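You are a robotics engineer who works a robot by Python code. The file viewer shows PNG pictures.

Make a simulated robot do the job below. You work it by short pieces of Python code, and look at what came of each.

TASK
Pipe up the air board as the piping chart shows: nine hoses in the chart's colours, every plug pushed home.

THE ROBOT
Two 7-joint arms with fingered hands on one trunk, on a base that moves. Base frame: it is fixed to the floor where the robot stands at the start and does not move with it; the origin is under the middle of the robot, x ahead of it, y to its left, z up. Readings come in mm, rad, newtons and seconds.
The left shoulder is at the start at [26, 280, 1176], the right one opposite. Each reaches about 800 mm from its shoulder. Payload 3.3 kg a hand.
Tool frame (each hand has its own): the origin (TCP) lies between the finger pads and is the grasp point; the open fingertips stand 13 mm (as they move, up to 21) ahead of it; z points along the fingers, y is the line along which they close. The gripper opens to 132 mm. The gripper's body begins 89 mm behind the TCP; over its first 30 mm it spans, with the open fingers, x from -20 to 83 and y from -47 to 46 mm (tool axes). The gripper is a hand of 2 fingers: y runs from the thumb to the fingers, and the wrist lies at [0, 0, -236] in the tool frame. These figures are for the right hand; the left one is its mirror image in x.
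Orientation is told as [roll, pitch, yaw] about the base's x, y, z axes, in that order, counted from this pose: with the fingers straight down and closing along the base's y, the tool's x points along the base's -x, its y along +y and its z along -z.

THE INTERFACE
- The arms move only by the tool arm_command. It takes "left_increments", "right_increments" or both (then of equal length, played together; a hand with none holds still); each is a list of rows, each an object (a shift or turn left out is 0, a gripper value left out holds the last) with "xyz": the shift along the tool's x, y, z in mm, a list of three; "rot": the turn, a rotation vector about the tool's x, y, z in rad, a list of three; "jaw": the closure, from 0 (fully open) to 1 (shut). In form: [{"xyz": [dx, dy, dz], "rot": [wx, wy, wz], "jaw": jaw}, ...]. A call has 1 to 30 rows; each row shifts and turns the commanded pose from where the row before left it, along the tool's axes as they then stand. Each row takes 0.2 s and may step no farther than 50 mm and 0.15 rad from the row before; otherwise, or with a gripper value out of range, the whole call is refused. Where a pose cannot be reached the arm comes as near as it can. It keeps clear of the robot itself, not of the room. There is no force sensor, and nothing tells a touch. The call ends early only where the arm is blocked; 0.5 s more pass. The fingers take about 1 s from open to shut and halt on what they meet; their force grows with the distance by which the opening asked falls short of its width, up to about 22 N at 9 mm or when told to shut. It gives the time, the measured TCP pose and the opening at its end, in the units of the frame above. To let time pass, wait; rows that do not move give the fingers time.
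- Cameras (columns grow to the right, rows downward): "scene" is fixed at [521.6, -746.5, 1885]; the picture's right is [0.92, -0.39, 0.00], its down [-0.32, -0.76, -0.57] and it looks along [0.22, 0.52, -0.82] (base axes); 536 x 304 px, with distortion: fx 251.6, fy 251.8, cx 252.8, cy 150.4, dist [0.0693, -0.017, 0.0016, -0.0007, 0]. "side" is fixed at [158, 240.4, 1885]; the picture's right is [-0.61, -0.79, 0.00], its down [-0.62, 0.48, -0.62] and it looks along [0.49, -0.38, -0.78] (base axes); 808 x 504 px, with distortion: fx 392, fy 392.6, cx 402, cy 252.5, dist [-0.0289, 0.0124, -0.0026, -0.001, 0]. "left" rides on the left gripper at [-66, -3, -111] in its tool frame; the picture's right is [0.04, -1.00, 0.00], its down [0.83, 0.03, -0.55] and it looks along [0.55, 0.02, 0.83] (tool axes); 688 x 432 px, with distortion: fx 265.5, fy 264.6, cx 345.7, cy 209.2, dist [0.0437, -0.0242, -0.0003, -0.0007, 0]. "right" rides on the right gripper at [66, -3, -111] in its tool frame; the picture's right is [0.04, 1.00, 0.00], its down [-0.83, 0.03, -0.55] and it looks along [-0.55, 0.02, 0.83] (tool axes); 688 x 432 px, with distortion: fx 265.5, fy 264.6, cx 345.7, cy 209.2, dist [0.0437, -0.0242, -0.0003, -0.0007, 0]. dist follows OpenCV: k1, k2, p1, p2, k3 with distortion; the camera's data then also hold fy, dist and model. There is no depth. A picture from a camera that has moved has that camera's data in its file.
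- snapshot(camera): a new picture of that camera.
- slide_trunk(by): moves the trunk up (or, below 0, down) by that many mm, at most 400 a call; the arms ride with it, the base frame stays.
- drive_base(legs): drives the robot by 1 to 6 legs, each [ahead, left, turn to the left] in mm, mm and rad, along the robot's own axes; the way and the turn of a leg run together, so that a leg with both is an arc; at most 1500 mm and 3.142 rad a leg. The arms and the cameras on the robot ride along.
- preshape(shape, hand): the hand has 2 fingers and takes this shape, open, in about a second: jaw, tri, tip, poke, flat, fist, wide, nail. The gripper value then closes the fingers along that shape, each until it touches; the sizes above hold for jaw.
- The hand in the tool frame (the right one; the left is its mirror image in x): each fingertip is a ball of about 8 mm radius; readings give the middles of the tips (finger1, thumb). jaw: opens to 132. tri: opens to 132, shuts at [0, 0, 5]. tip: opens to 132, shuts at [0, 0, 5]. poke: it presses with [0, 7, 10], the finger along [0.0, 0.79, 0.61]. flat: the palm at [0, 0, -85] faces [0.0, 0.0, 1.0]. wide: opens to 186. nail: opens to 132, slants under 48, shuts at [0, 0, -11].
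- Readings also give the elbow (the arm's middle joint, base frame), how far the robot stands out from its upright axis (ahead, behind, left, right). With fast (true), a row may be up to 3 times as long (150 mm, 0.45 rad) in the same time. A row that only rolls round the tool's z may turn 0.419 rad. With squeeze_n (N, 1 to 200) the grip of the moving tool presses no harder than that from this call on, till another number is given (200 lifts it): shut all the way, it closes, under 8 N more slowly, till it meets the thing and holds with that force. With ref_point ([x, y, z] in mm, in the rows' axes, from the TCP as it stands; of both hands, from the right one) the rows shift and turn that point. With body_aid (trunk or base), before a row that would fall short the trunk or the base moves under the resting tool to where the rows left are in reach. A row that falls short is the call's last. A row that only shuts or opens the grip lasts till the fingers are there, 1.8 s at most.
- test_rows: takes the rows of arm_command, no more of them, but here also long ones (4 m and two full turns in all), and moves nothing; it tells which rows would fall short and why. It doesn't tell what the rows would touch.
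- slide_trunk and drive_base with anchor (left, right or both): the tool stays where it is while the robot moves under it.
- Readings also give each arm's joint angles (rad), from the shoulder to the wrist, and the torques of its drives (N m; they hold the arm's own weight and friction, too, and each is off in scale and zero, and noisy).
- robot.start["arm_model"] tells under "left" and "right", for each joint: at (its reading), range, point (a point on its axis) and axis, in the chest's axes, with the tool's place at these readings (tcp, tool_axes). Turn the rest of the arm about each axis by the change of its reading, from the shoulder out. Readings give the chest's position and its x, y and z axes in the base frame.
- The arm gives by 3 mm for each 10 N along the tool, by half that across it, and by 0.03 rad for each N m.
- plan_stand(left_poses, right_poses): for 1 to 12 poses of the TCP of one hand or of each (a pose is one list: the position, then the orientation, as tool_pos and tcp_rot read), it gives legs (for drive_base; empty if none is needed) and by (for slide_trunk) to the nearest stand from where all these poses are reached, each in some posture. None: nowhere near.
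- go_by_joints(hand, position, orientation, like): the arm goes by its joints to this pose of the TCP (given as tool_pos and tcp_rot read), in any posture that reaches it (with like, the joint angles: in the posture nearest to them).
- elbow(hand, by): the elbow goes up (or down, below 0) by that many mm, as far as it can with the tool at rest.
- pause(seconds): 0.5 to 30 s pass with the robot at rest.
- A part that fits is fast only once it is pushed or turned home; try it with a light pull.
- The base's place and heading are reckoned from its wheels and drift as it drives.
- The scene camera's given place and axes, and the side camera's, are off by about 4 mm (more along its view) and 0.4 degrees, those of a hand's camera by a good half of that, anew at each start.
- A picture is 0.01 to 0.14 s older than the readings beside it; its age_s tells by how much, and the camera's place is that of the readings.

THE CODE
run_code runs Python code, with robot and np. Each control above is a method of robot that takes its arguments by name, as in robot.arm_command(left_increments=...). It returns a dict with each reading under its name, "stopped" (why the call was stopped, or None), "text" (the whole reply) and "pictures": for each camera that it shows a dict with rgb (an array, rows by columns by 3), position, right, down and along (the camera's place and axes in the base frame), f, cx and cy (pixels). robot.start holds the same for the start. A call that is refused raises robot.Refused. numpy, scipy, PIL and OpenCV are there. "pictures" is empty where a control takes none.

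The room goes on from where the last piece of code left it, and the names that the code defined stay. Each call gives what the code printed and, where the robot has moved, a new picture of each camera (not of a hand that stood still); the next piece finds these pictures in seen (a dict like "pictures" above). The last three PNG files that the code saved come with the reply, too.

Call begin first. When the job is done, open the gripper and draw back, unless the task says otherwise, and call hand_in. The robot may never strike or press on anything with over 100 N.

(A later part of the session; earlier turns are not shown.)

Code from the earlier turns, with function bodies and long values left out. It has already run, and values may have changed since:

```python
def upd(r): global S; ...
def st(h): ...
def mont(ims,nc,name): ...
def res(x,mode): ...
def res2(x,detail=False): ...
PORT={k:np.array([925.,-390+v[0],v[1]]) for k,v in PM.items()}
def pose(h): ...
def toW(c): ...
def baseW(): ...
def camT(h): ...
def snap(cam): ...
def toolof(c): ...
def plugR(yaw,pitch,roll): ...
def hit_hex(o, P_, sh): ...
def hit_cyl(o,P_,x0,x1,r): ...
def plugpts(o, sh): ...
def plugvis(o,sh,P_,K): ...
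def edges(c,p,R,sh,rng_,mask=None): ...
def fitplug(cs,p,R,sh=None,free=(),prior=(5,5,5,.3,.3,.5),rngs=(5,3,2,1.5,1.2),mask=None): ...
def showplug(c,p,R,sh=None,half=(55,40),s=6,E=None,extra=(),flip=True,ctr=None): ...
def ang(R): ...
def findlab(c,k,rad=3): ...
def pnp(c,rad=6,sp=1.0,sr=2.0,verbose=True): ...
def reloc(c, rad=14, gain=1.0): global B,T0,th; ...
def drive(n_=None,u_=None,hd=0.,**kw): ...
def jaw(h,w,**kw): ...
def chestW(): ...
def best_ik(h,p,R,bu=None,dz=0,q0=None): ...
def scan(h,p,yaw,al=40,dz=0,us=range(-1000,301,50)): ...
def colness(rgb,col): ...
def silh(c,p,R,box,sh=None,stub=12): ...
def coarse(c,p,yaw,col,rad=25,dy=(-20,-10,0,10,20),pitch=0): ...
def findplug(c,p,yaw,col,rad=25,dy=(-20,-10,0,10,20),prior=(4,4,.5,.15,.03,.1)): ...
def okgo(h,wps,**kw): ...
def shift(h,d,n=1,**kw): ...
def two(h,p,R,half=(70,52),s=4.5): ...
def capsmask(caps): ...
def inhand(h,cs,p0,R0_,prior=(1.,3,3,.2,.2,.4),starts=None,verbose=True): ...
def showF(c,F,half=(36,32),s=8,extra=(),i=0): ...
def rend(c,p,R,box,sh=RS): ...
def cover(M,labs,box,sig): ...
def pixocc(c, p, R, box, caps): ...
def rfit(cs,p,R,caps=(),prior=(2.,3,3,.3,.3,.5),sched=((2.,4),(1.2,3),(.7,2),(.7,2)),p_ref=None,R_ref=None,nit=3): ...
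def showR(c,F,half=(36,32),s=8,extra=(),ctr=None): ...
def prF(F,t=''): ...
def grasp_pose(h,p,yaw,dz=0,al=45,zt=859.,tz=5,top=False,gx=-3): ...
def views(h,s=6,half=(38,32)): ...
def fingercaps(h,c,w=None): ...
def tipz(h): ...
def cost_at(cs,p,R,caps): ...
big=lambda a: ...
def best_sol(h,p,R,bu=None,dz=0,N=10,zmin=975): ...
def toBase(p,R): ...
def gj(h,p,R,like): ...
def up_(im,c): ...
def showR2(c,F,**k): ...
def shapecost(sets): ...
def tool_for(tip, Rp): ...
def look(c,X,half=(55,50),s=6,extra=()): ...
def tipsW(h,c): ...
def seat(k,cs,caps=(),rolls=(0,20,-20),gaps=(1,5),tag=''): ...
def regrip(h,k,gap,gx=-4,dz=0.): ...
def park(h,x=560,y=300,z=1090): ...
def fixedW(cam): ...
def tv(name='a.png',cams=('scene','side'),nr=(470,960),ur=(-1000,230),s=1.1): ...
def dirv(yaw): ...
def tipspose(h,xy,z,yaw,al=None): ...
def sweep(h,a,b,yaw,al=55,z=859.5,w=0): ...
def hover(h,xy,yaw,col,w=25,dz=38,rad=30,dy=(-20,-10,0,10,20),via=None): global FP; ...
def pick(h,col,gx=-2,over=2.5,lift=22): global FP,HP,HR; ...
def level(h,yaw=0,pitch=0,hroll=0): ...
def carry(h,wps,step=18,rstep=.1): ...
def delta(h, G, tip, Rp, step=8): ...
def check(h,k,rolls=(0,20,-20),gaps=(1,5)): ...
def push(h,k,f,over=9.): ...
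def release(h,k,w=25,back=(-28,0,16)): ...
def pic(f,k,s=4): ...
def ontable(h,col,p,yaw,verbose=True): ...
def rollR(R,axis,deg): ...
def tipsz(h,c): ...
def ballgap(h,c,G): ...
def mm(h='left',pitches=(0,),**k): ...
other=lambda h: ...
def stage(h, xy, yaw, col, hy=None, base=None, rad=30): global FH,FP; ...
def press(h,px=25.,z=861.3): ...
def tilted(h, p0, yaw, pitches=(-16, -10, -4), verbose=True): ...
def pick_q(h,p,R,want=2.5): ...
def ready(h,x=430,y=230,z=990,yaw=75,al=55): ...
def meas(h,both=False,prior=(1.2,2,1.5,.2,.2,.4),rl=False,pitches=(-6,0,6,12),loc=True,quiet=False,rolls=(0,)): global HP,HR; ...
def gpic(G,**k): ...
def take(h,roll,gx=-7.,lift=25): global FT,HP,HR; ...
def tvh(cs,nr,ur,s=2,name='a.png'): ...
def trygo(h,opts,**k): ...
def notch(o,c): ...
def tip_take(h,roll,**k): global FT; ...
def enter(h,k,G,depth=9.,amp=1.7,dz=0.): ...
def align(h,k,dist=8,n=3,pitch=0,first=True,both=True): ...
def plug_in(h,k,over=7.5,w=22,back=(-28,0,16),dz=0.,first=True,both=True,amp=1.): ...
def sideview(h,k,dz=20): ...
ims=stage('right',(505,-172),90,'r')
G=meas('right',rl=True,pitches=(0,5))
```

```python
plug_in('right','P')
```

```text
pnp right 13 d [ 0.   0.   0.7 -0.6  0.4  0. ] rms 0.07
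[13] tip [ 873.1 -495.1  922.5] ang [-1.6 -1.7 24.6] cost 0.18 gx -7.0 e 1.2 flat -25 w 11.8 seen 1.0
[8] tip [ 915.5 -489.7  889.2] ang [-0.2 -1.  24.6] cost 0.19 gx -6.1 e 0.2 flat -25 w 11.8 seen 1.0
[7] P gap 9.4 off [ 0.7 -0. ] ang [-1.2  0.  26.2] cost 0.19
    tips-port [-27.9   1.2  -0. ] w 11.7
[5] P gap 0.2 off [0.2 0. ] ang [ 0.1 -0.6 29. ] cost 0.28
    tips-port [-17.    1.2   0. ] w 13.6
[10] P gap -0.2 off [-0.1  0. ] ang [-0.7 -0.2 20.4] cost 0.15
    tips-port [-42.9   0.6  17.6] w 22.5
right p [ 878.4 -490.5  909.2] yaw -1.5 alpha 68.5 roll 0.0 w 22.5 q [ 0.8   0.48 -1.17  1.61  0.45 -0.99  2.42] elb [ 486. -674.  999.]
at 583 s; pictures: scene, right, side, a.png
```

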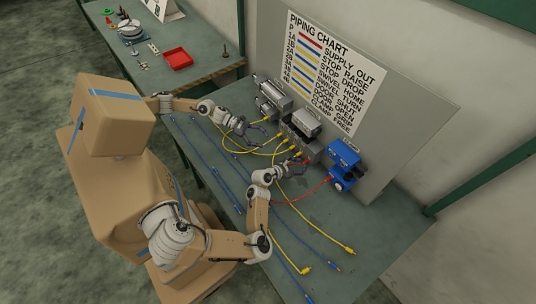

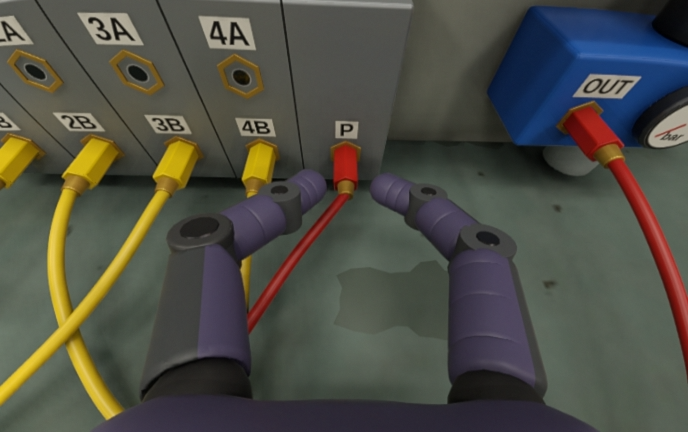

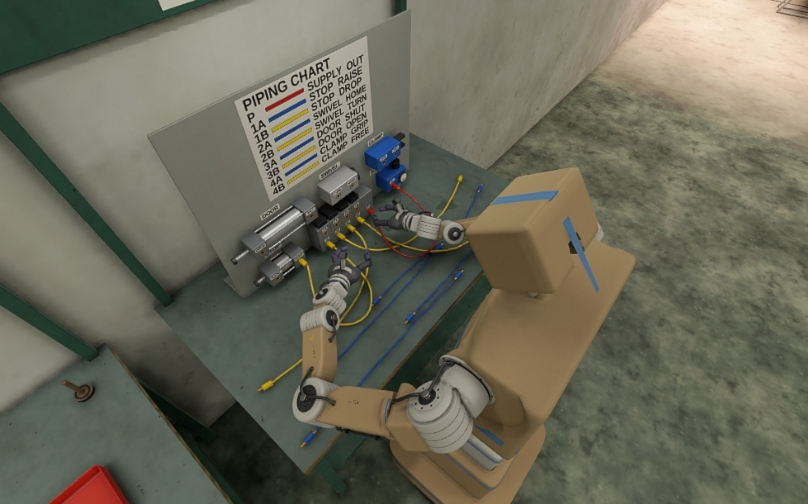

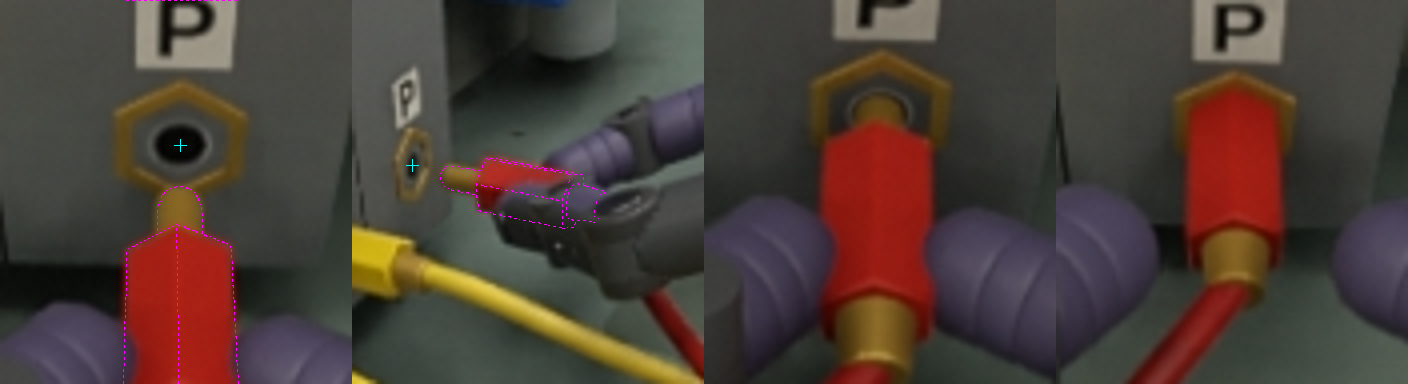

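```python
shift('right',[-40,0,70],2)
c=snap('left');im=look(c,PORT['P']-[15,0,0],half=(40,30),s=9);mont([im],1,'b.png')
ready('right',400,290,1010); ready('left',400,290,1010)
tv()
```

```text
right p [ 655.2 -576.6 1007.5] yaw 74.9 alpha 55.0 roll -0.1 w 22.6 q [ 0.83  1.19 -0.43  1.78 -1.32  0.51  2.45] elb [ 393. -830. 1117.]
left p [ 654.     2.  1009.3] yaw -74.9 alpha 55.3 roll 0.1 w 49.7 q [ 1.22  1.32 -1.03  1.78 -1.04  0.64  2.5 ] elb [ 377.  271. 1162.]
at 589 s; pictures: scene, right, left, side, b.png, a.png
```

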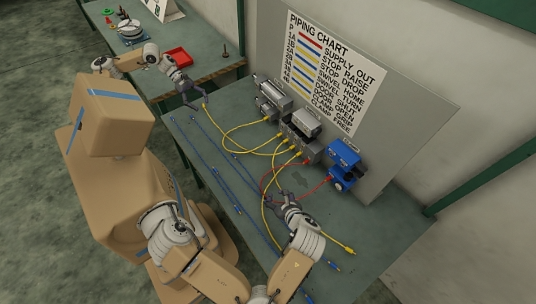

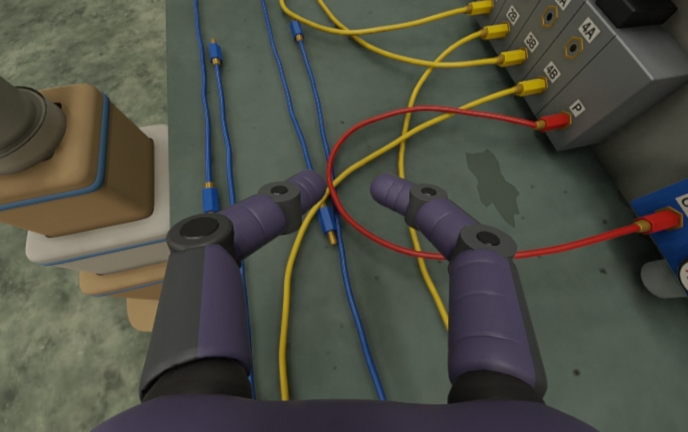

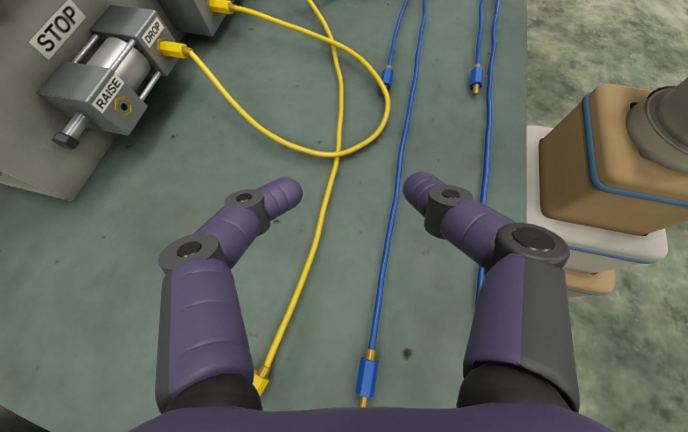

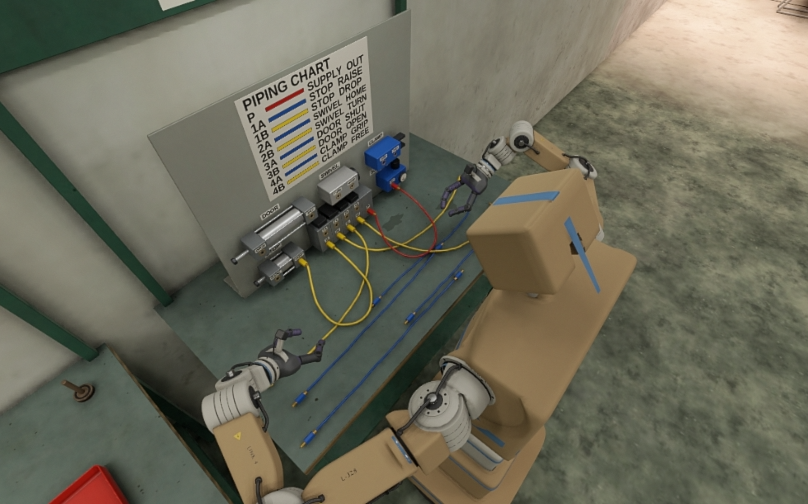

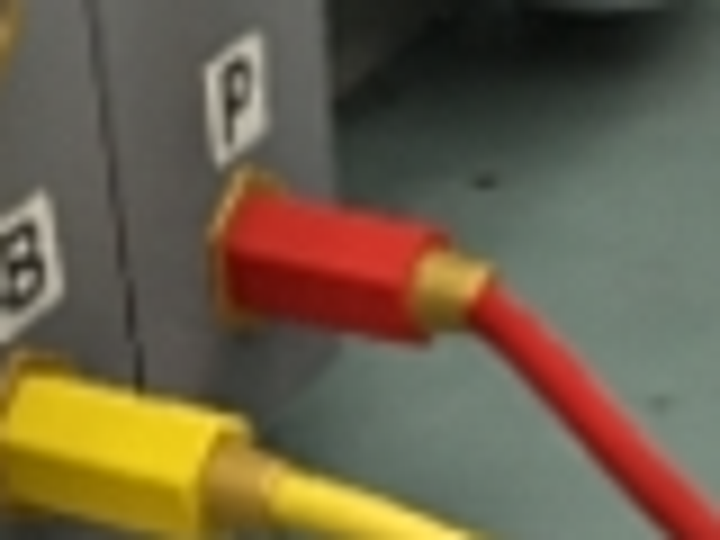

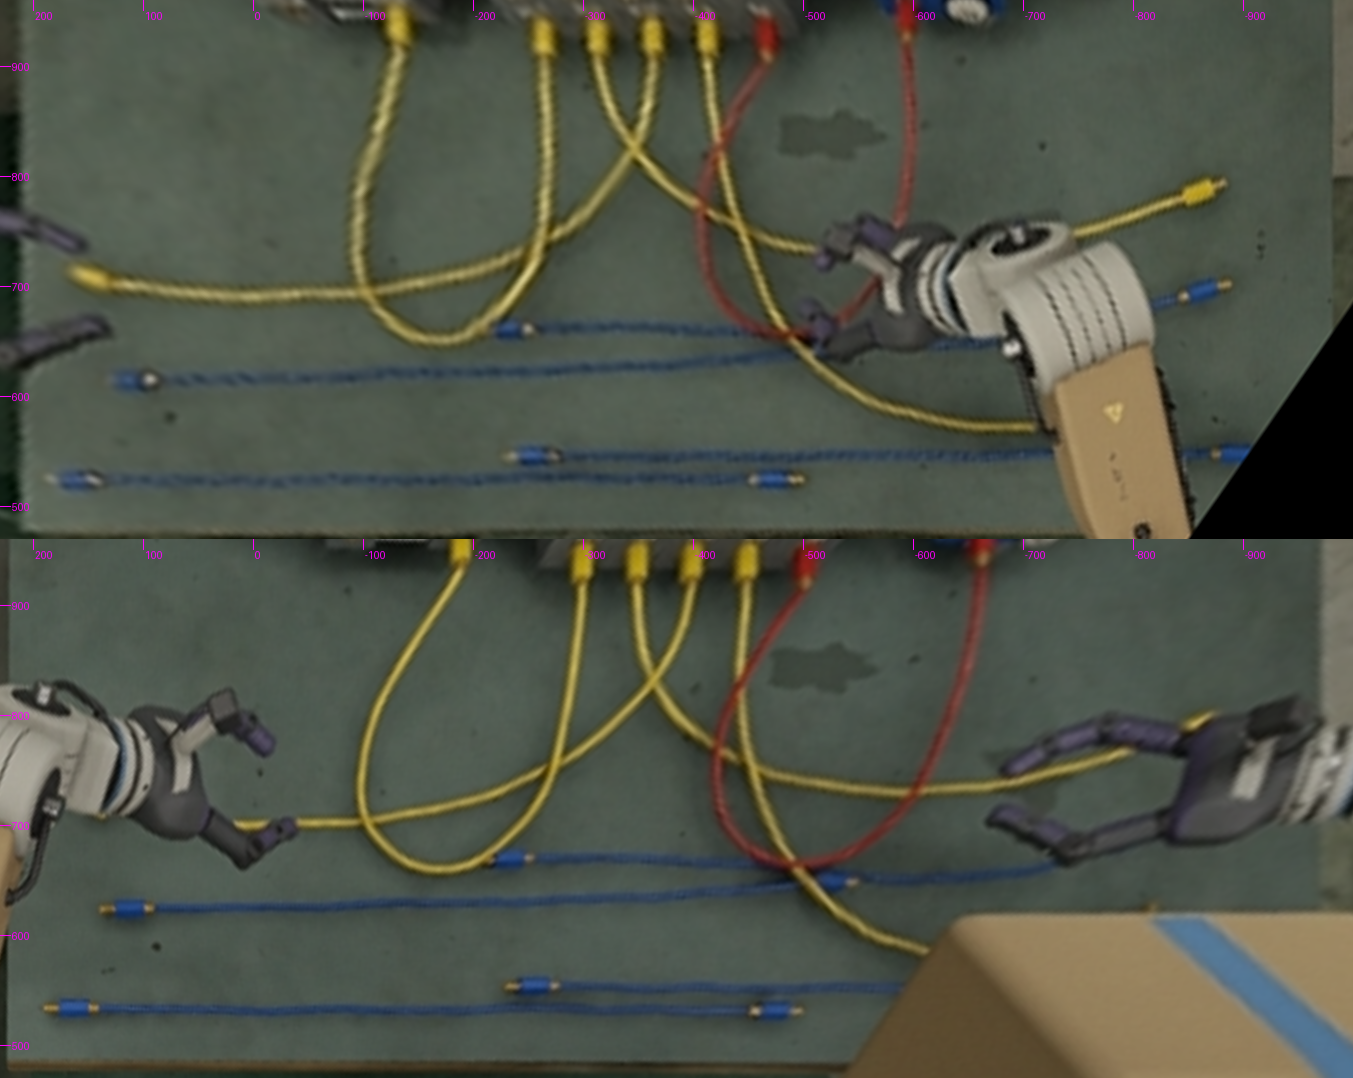

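```python
drive(205,-830); COL='y'
g=tipspose('left',(615,-770),915,-90,55)
trygo('left',[[(g[0]+[0,0,v],g[1]),g] for v in(45,20,0)]); jaw('left',0,squeeze_n=5)
c=snap('left'); FP=findplug(c,(605,-815,857),0,'y',rad=30,prior=(4,4,.03,.15,.01,.1))
mont([showplug(c,FP['p'],FP['R'],half=(90,70),s=3.5,flip=False)],1,'a.png');st('left')
```

```text
base [ 197.3  -834.84    0.01]
plug sc 0.89 [ 602.  -833.5  857. ] [-10.9  -3.6  -3.2] med 0.23 inl 69/96
left p [ 614.9 -764.1  917.6] yaw -89.9 alpha 54.8 roll -0.0 w 0.1 q [ 1.16  0.69 -1.19  1.65 -0.95  0.3   2.47] elb [ 455. -384. 1092.]
at 597 s; pictures: scene, right, left, side, a.png
```

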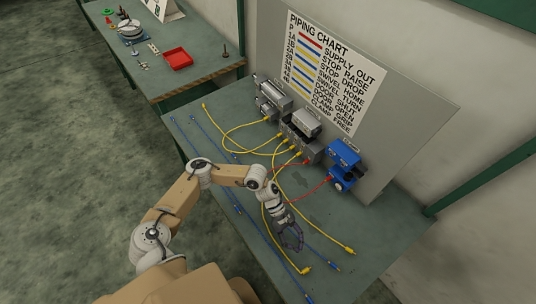

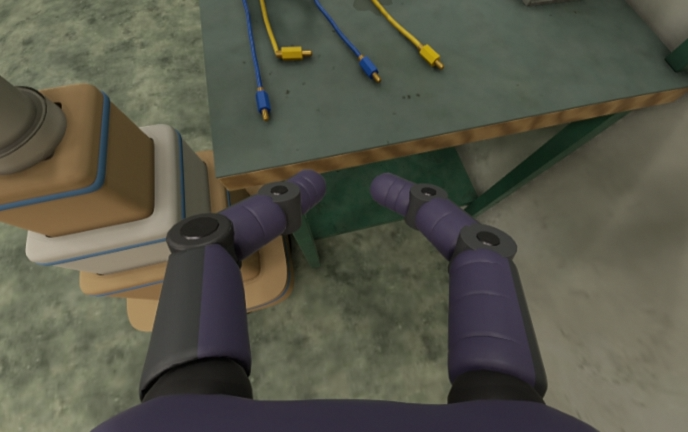

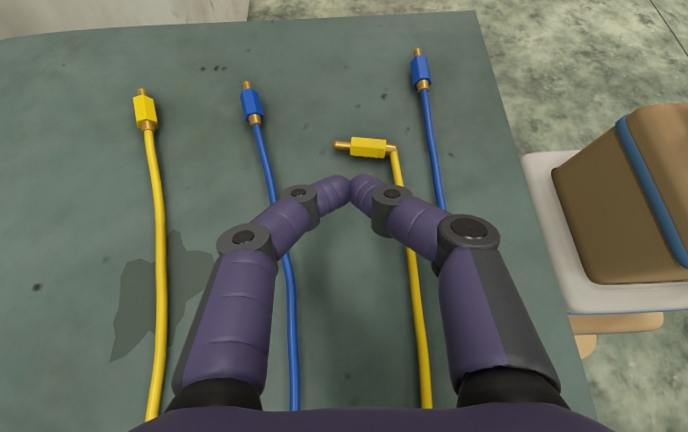

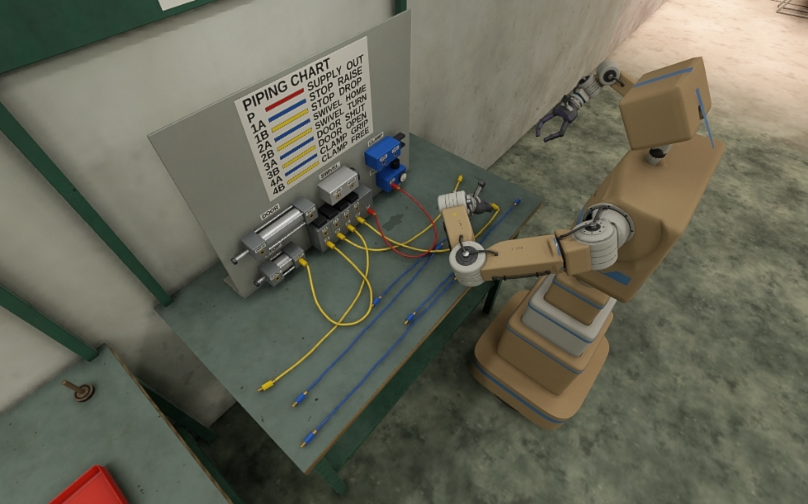

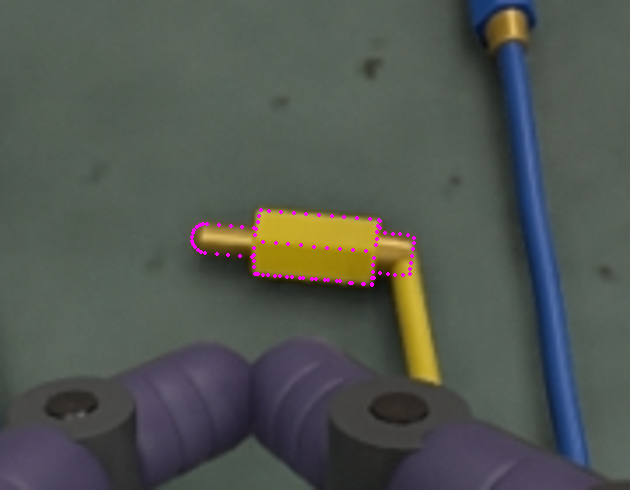

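```python
h='left'
P_=lambda n,u,z=859.8:tipspose(h,(n,u),z,-90,55)
A=P_(627,-812);okgo(h,[(A[0]+[0,0,25],A[1])],fine=1)
okgo(h,[(A[0],A[1],10),(*P_(624,-850),8),(*P_(616,-868),8),(*P_(610,-880),8),(*P_(618,-880,900),20),(*P_(600,-800,910),25)])
c=snap(h); FP=findplug(c,(587,-850,857),-70,'y',rad=30,dy=(-30,-20,-10,0,10,20,30),prior=(4,4,.03,.15,.01,.1))
mont([showplug(c,FP['p'],FP['R'],half=(90,70),s=3.5,flip=False)],1,'a.png')
```

```text
plug sc 0.86 [ 581.  -848.8  857. ] [-77.4  -0.5   0.6] med 0.18 inl 74/87
at 603 s; pictures: scene, left, side, a.png
```

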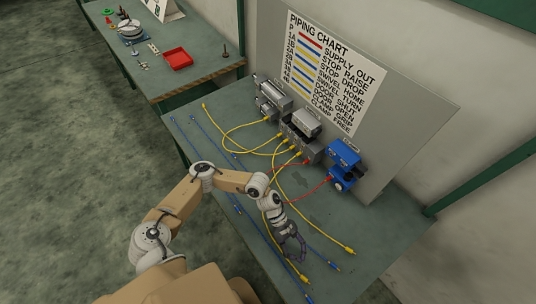

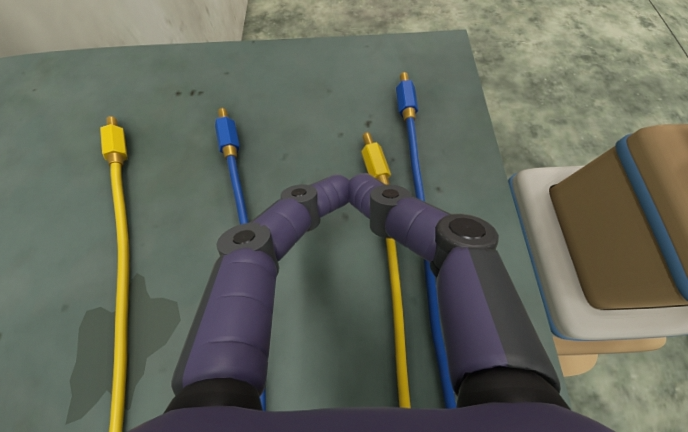

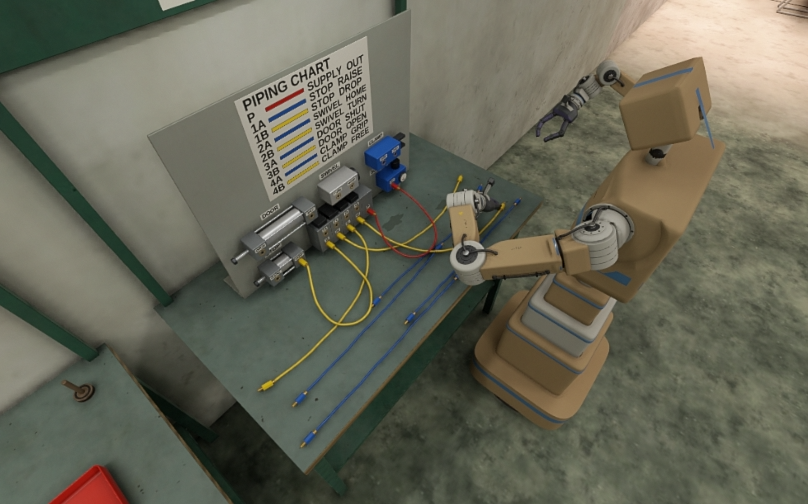

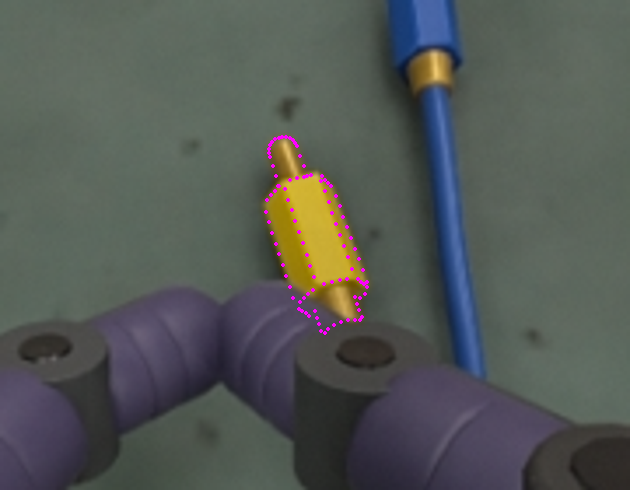

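```python
ims=stage('left',(581,-849),-77,'y',hy=98); mont(ims,2,'a.png')
```

```text
plug sc 0.93 [ 581.2 -848.8  857. ] [-76.9  -0.3   0.7] med 0.17 inl 74/93
plug sc 0.93 [ 582.3 -849.9  857. ] [-76.4  -0.6   1.6] med 0.27 inl 63/85
left p [ 574.  -825.   903.4] yaw -77.2 alpha 51.7 roll -0.1 w 22.2 q [ 1.04  0.62 -1.19  2.   -0.86 -0.23  2.82] elb [ 452. -402. 1060.]
right p [ 594.5 -907.   897.1] yaw 97.8 alpha 50.1 roll 0.0 w 0.0 q [ 1.1   0.61 -1.05  1.6  -1.19  0.24  2.31] elb [  466. -1258.  1079.]
at 609 s; pictures: scene, right, left, side, a.png
```

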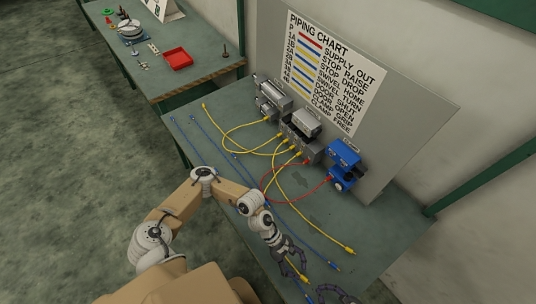

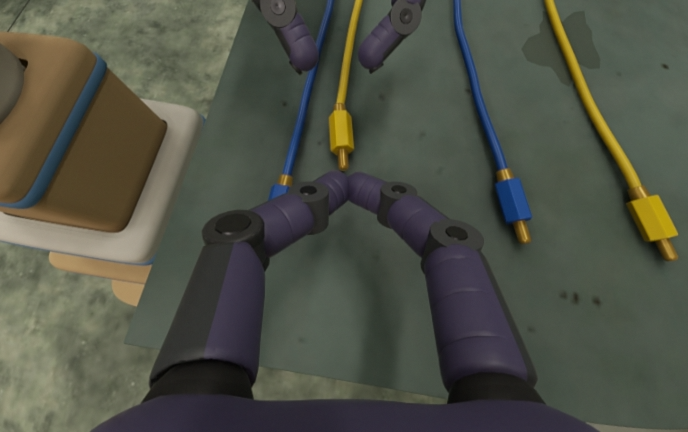

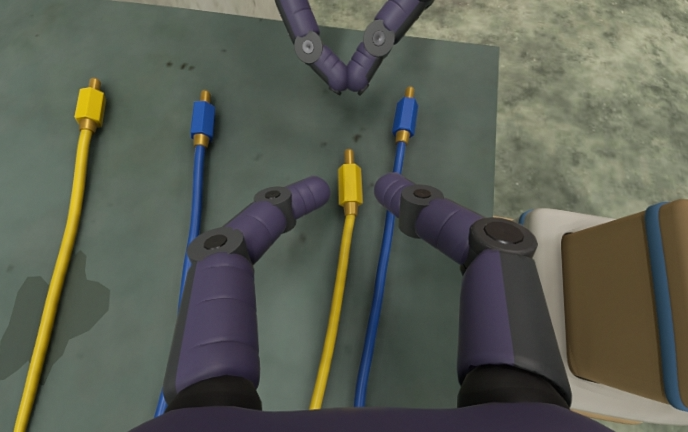

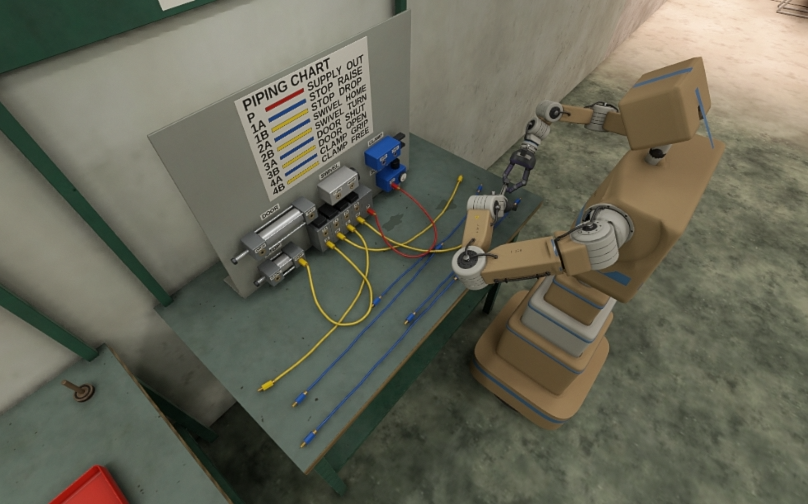

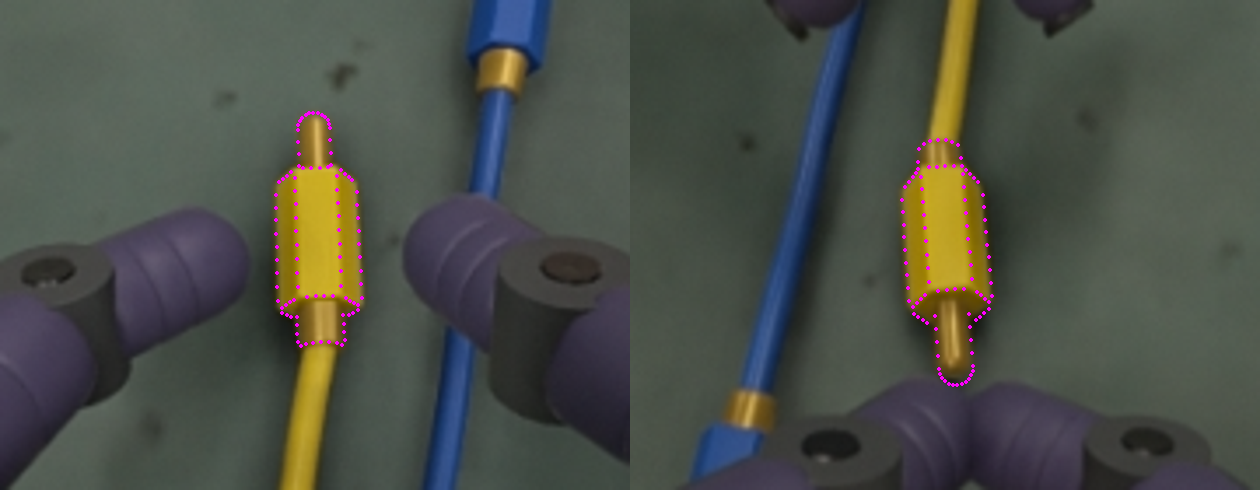

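```python
G=tip_take('left',-12)
```

```text
notch x 348.0 off 1.0
helper tips [ 585.8 -875.5  863.3] want [ 588.2 -874.2] dtorque [-0.78  0.2  -0.14]
tilted [ 583.1 -849.4  859.5] [-85.7 -11.1   1.8] cost 0.26 slide z 0.1
tilted [ 583.1 -849.4  859.6] [-85.9 -11.6  -0.5] cost 0.19 slide z 0.5
tips-target [2.1 0.7 1.4]
[0] tip [ 584.3 -878.2  878.2] ang [-87.2  -7.    7.6] cost 0.17 gx -8.2 e 2.3 flat -20 w 11.1 seen 0.7
at 620 s; pictures: scene, right, left, side, a.png
```

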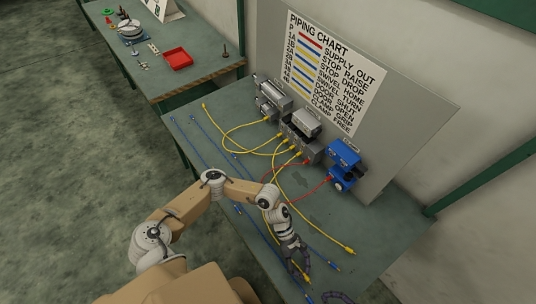

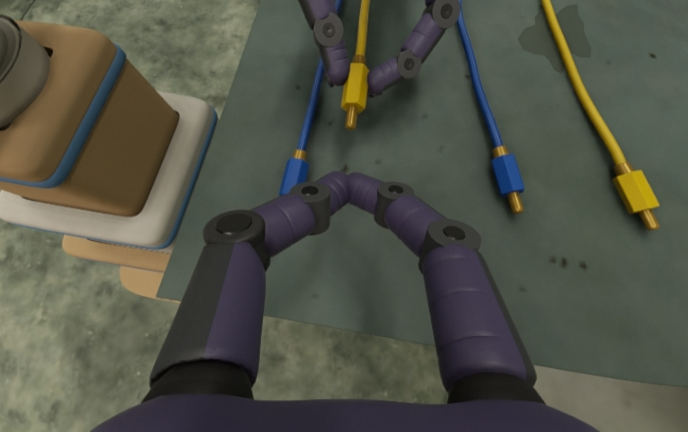

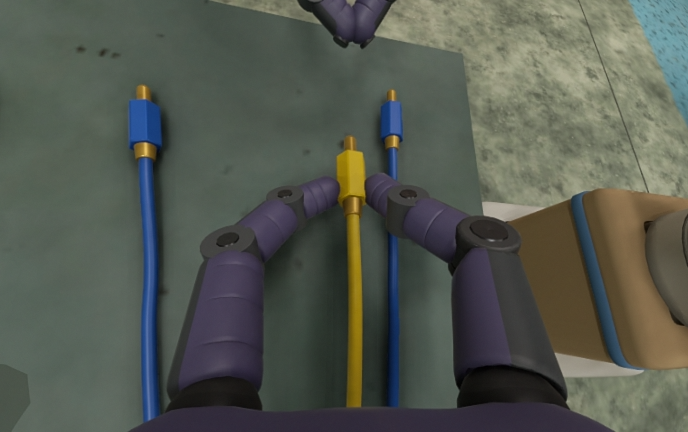

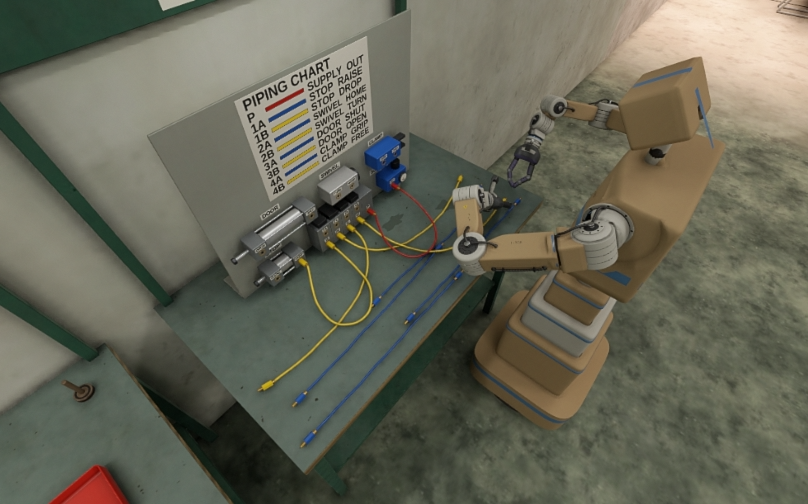

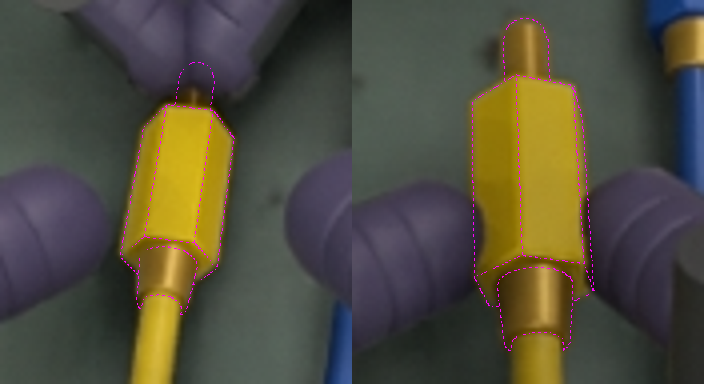

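```python
ready('right',430,290,1010)
carry('left',[(610,-850,920,-85),(690,-830,980,-72)])
drive(250,-840)
G=meas('left',pitches=(0,5),loc=False)
carry('left',[(790,-740,1040,-35),(840,-640,1055,0)])
sideview('left','FREE',dz=15)
G=meas('left',rl=True,pitches=(0,5)); mont([gpic(G)],1,'a.png')
```

```text
right p [  625.5 -1123.6  1013.6] yaw 74.7 alpha 54.9 roll 0.3 w 0.0 q [ 1.08  1.2  -0.75  1.69 -1.24  0.56  2.43] elb [  356. -1375.  1143.]
left p [ 686.4 -819.5  986.3] yaw -71.9 alpha 59.2 roll 0.3 w 11.1 q [ 1.2   0.56 -1.08  1.67 -0.87 -0.01  2.78] elb [ 477. -420. 1097.]
base [ 254.04 -845.11   -0.01]
[0] tip [ 750.7 -866.5  983.5] ang [-72.1   1.3  20.4] cost 0.23 gx -7.5 e 1.2 flat -20 w 11.1 seen 0.8
left hand would fall short: row 5, 6, 7, 8, 9, 11 (row 5: joint 5, 7 at its end (1 is at the shoulder); short by 20.0 mm and 0.105 rad; another posture of the arm reaches the last pose; with body_aid the robot looks for a place from which the rows are in reach)
left fingertips at the last pose, as now bent (base frame): [[956.0, -418.0, 1058.0], [961.0, -443.0, 1058.0]]
Traceback (most recent call last):
  File "code101", line 5, in <module>
    carry('left',[(790,-740,1040,-35),(840,-640,1055,0)])
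    ~~~~~^^^^^^^^^^^^^^^^^^^^^^^^^^^^^^^^^^^^^^^^^^^^^^^^
RuntimeError: out of reach
at 626 s; pictures: scene, right, left, side
```

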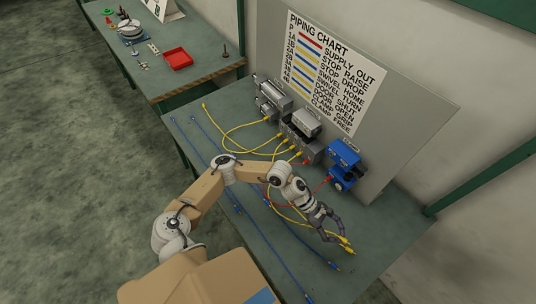

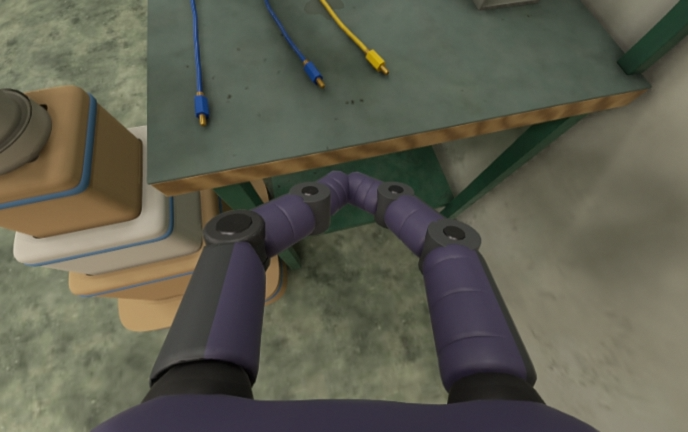

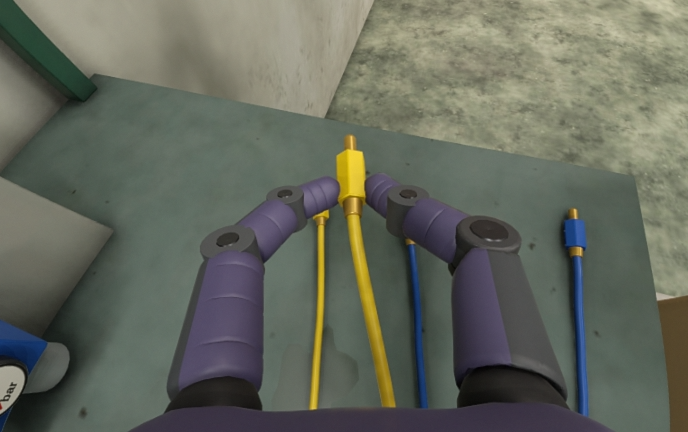

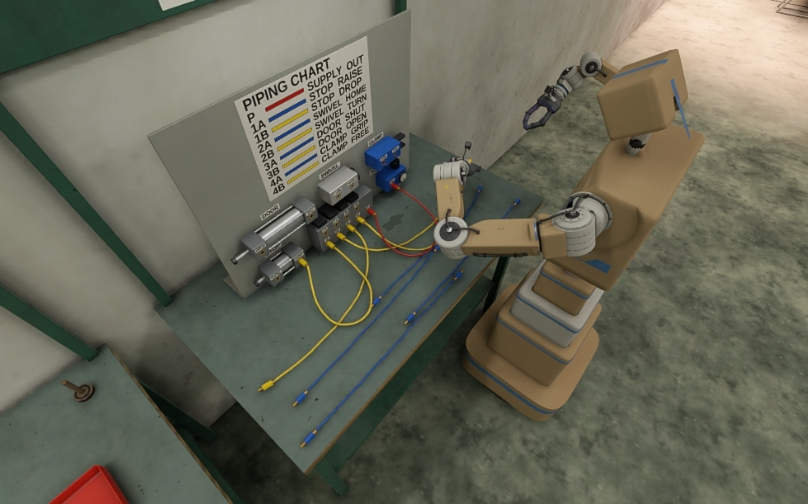

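```python
print(chestW())
r=robot.slide_trunk(by=110); upd(r); print(r['stopped'],chestW()); st('left'); st('right')
G=meas('left',pitches=(0,5),loc=False)
carry('left',[(790,-740,1075,-35),(840,-640,1062,0)])
sideview('left','FREE',dz=15)
G=meas('left',rl=True,pitches=(0,5)); mont([gpic(G)],1,'a.png')
```

```text
(array([ 264.59, -843.82, 1183.13]), array([[ 1.  ,  0.  ,  0.03],
       [-0.  ,  1.  , -0.  ],
       [-0.03,  0.  ,  1.  ]]))
None (array([ 261.05, -844.04, 1293.13]), array([[ 1.  ,  0.  ,  0.01],
       [-0.  ,  1.  , -0.  ],
       [-0.01,  0.  ,  1.  ]]))
left p [ 740.6 -828.4 1095.2] yaw -72.2 alpha 59.4 roll 0.3 w 11.1 q [ 1.    0.42 -0.71  1.6  -1.15 -0.13  2.62] elb [ 523. -453. 1162.]
right p [  676.5 -1132.9  1121.6] yaw 74.2 alpha 54.9 roll 0.3 w 0.0 q [ 0.95  1.1  -0.52  1.62 -1.42  0.48  2.36] elb [  413. -1370.  1230.]
[0] tip [ 751.9 -867.4 1094.1] ang [-72.4   3.3  20.8] cost 0.24 gx -7.5 e 1.1 flat -21 w 11.1 seen 0.8
left p [ 827.3 -637.9 1065.5] yaw 0.1 alpha 55.9 roll 0.0 w 11.6 q [ 0.63  0.34 -0.46  1.88 -0.67 -1.37  2.77] elb [ 468. -473. 1083.]
right p [ 797.5 -833.8 1063.1] yaw 62.0 alpha 74.8 roll 0.3 w 49.1 q [ 0.77  0.32 -0.69  1.42 -0.71 -0.1   2.3 ] elb [  495. -1190.  1108.]
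pnp left 11 d [ 2.1  8.5 -0.6 -0.7  1.6 -5.4] rms 0.08
[11] tip [ 869.2 -628.  1066. ] ang [-0.1  4.6 22. ] cost 0.34 gx -7.2 e 0.2 flat -22 w 11.6 seen 1.0
at 636 s; pictures: scene, right, left, side, a.png
```

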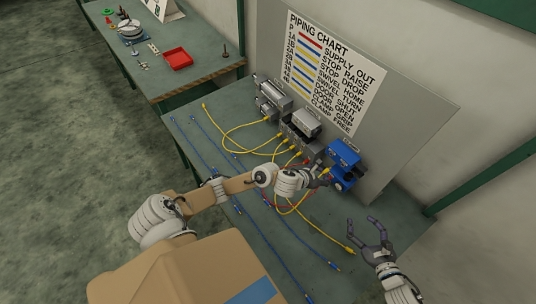

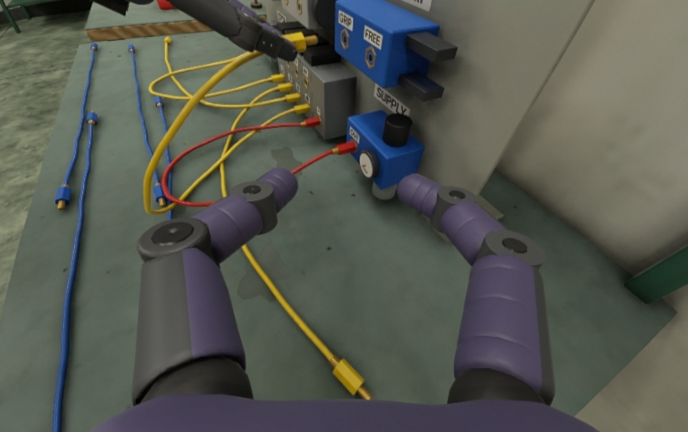

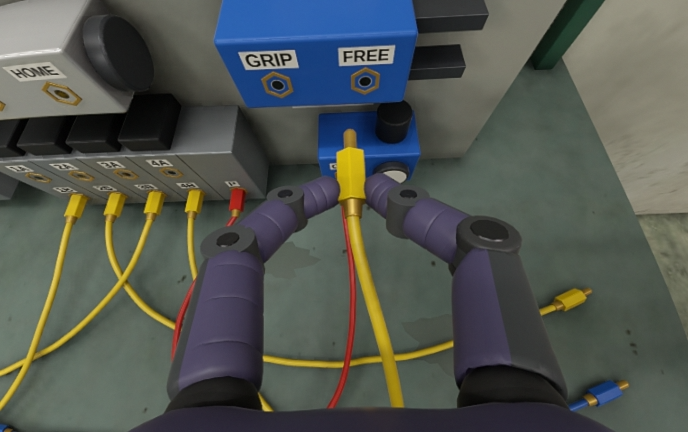

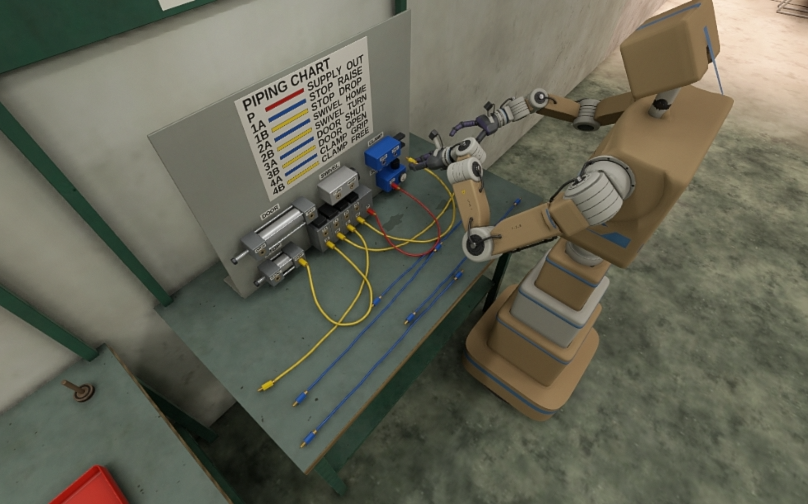

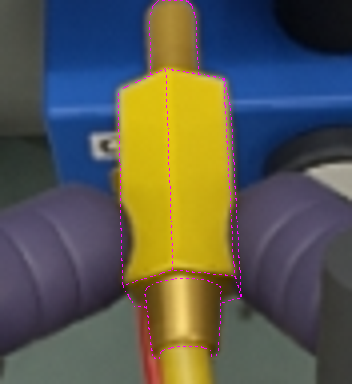

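```python
plug_in('left','FREE')
```

```text
pnp left 11 d [ 0.2  0.1 -0.6 -0.8  1.6 -0.1] rms 0.08
[11] tip [ 869.2 -628.  1066. ] ang [-0.1  4.6 21.9] cost 0.35 gx -7.2 e 0.2 flat -22 w 11.6 seen 1.0
[5] tip [ 919.  -641.4 1047.2] ang [ 0.1  1.1 23.2] cost 0.30 gx -7.1 e 0.1 flat -23 w 11.6 seen 1.0
[4] tip [ 915.9 -641.4 1047. ] ang [ 0.1  0.9 23.1] cost 0.30 gx -7.1 e 0.1 flat -23 w 11.6 seen 1.0
[4] tip [ 917.4 -639.7 1046.4] ang [ 0.1  1.2 23.1] cost 0.31 gx -7.1 e 0.1 flat -23 w 11.6 seen 1.0
[3] FREE gap 9.5 off [-0.6 -0. ] ang [ 1.1  0.8 24. ] cost 0.37
    tips-port [-29.   -0.9  -0.5] w 11.5
[2] FREE gap 0.2 off [-0.1 -0. ] ang [ 0.1 -0.2 22.6] cost 0.46
    tips-port [-18.2  -0.3  -0.3] w 12.2
[3] FREE gap 0.3 off [ 0.1 -0. ] ang [ 0.3 -0.7 24.7] cost 0.37
    tips-port [-43.6  -1.5  14.4] w 21.4
left p [ 877.3 -641.3 1064.2] yaw -0.6 alpha 51.7 roll -0.1 w 21.4 q [ 0.75  0.21 -0.43  1.6  -0.53 -1.33  2.55] elb [ 491. -508. 1099.]
at 648 s; pictures: scene, left, side, a.png
```

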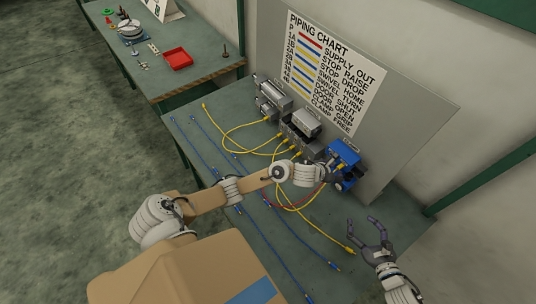

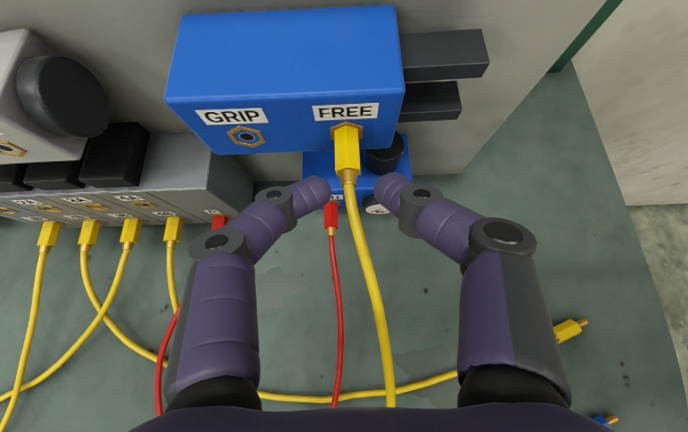

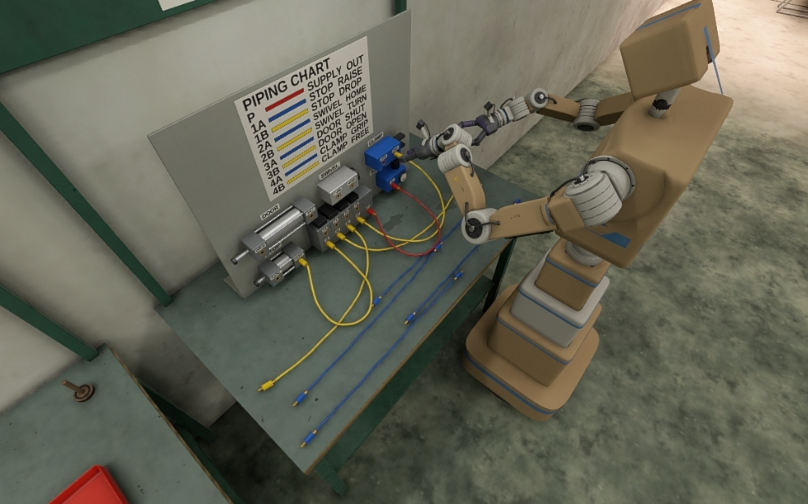

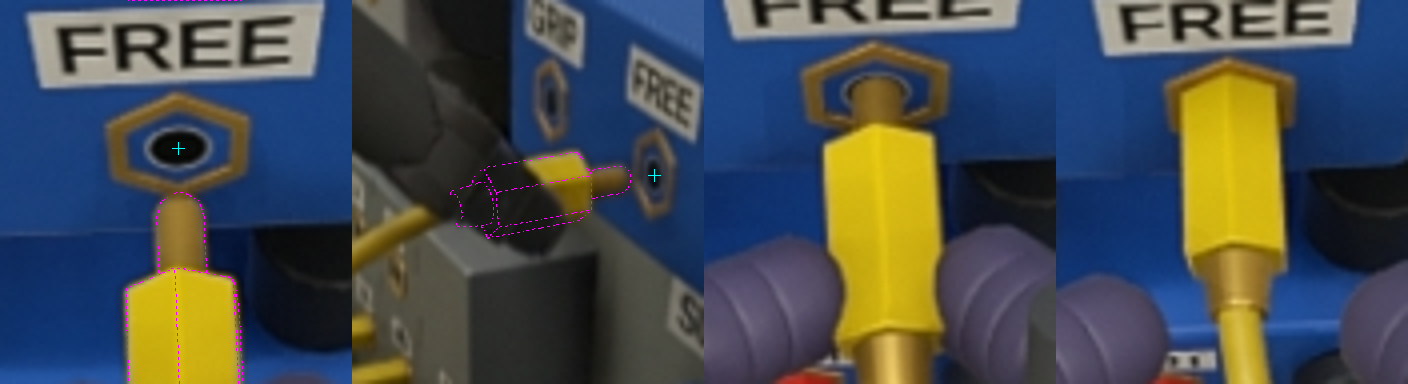

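```python
shift('left',[-30,0,50],2)
c=snap('right');im=look(c,PORT['FREE']-[15,0,0],half=(40,30),s=9);mont([im],1,'b.png')
ready('right',400,290,1120); ready('left',400,290,1120)
drive(215,-380)
cl,cr=snap('left'),snap('right')
tvh([cl,cr],(480,940),(-800,50),s=1.6)
```

```text
right p [  655.8 -1123.2  1120.7] yaw 75.3 alpha 55.2 roll -0.4 w 49.6 q [ 0.95  1.22 -0.63  1.74 -1.26  0.57  2.43] elb [  384. -1387.  1246.]
left p [ 655.  -543.8 1119.3] yaw -74.6 alpha 54.9 roll 0.3 w 21.9 q [ 1.18  1.33 -1.01  1.8  -1.03  0.62  2.52] elb [ 373. -283. 1270.]
base [ 208.43 -373.31    0.01]
at 658 s; pictures: scene, right, left, side, b.png, a.png
```

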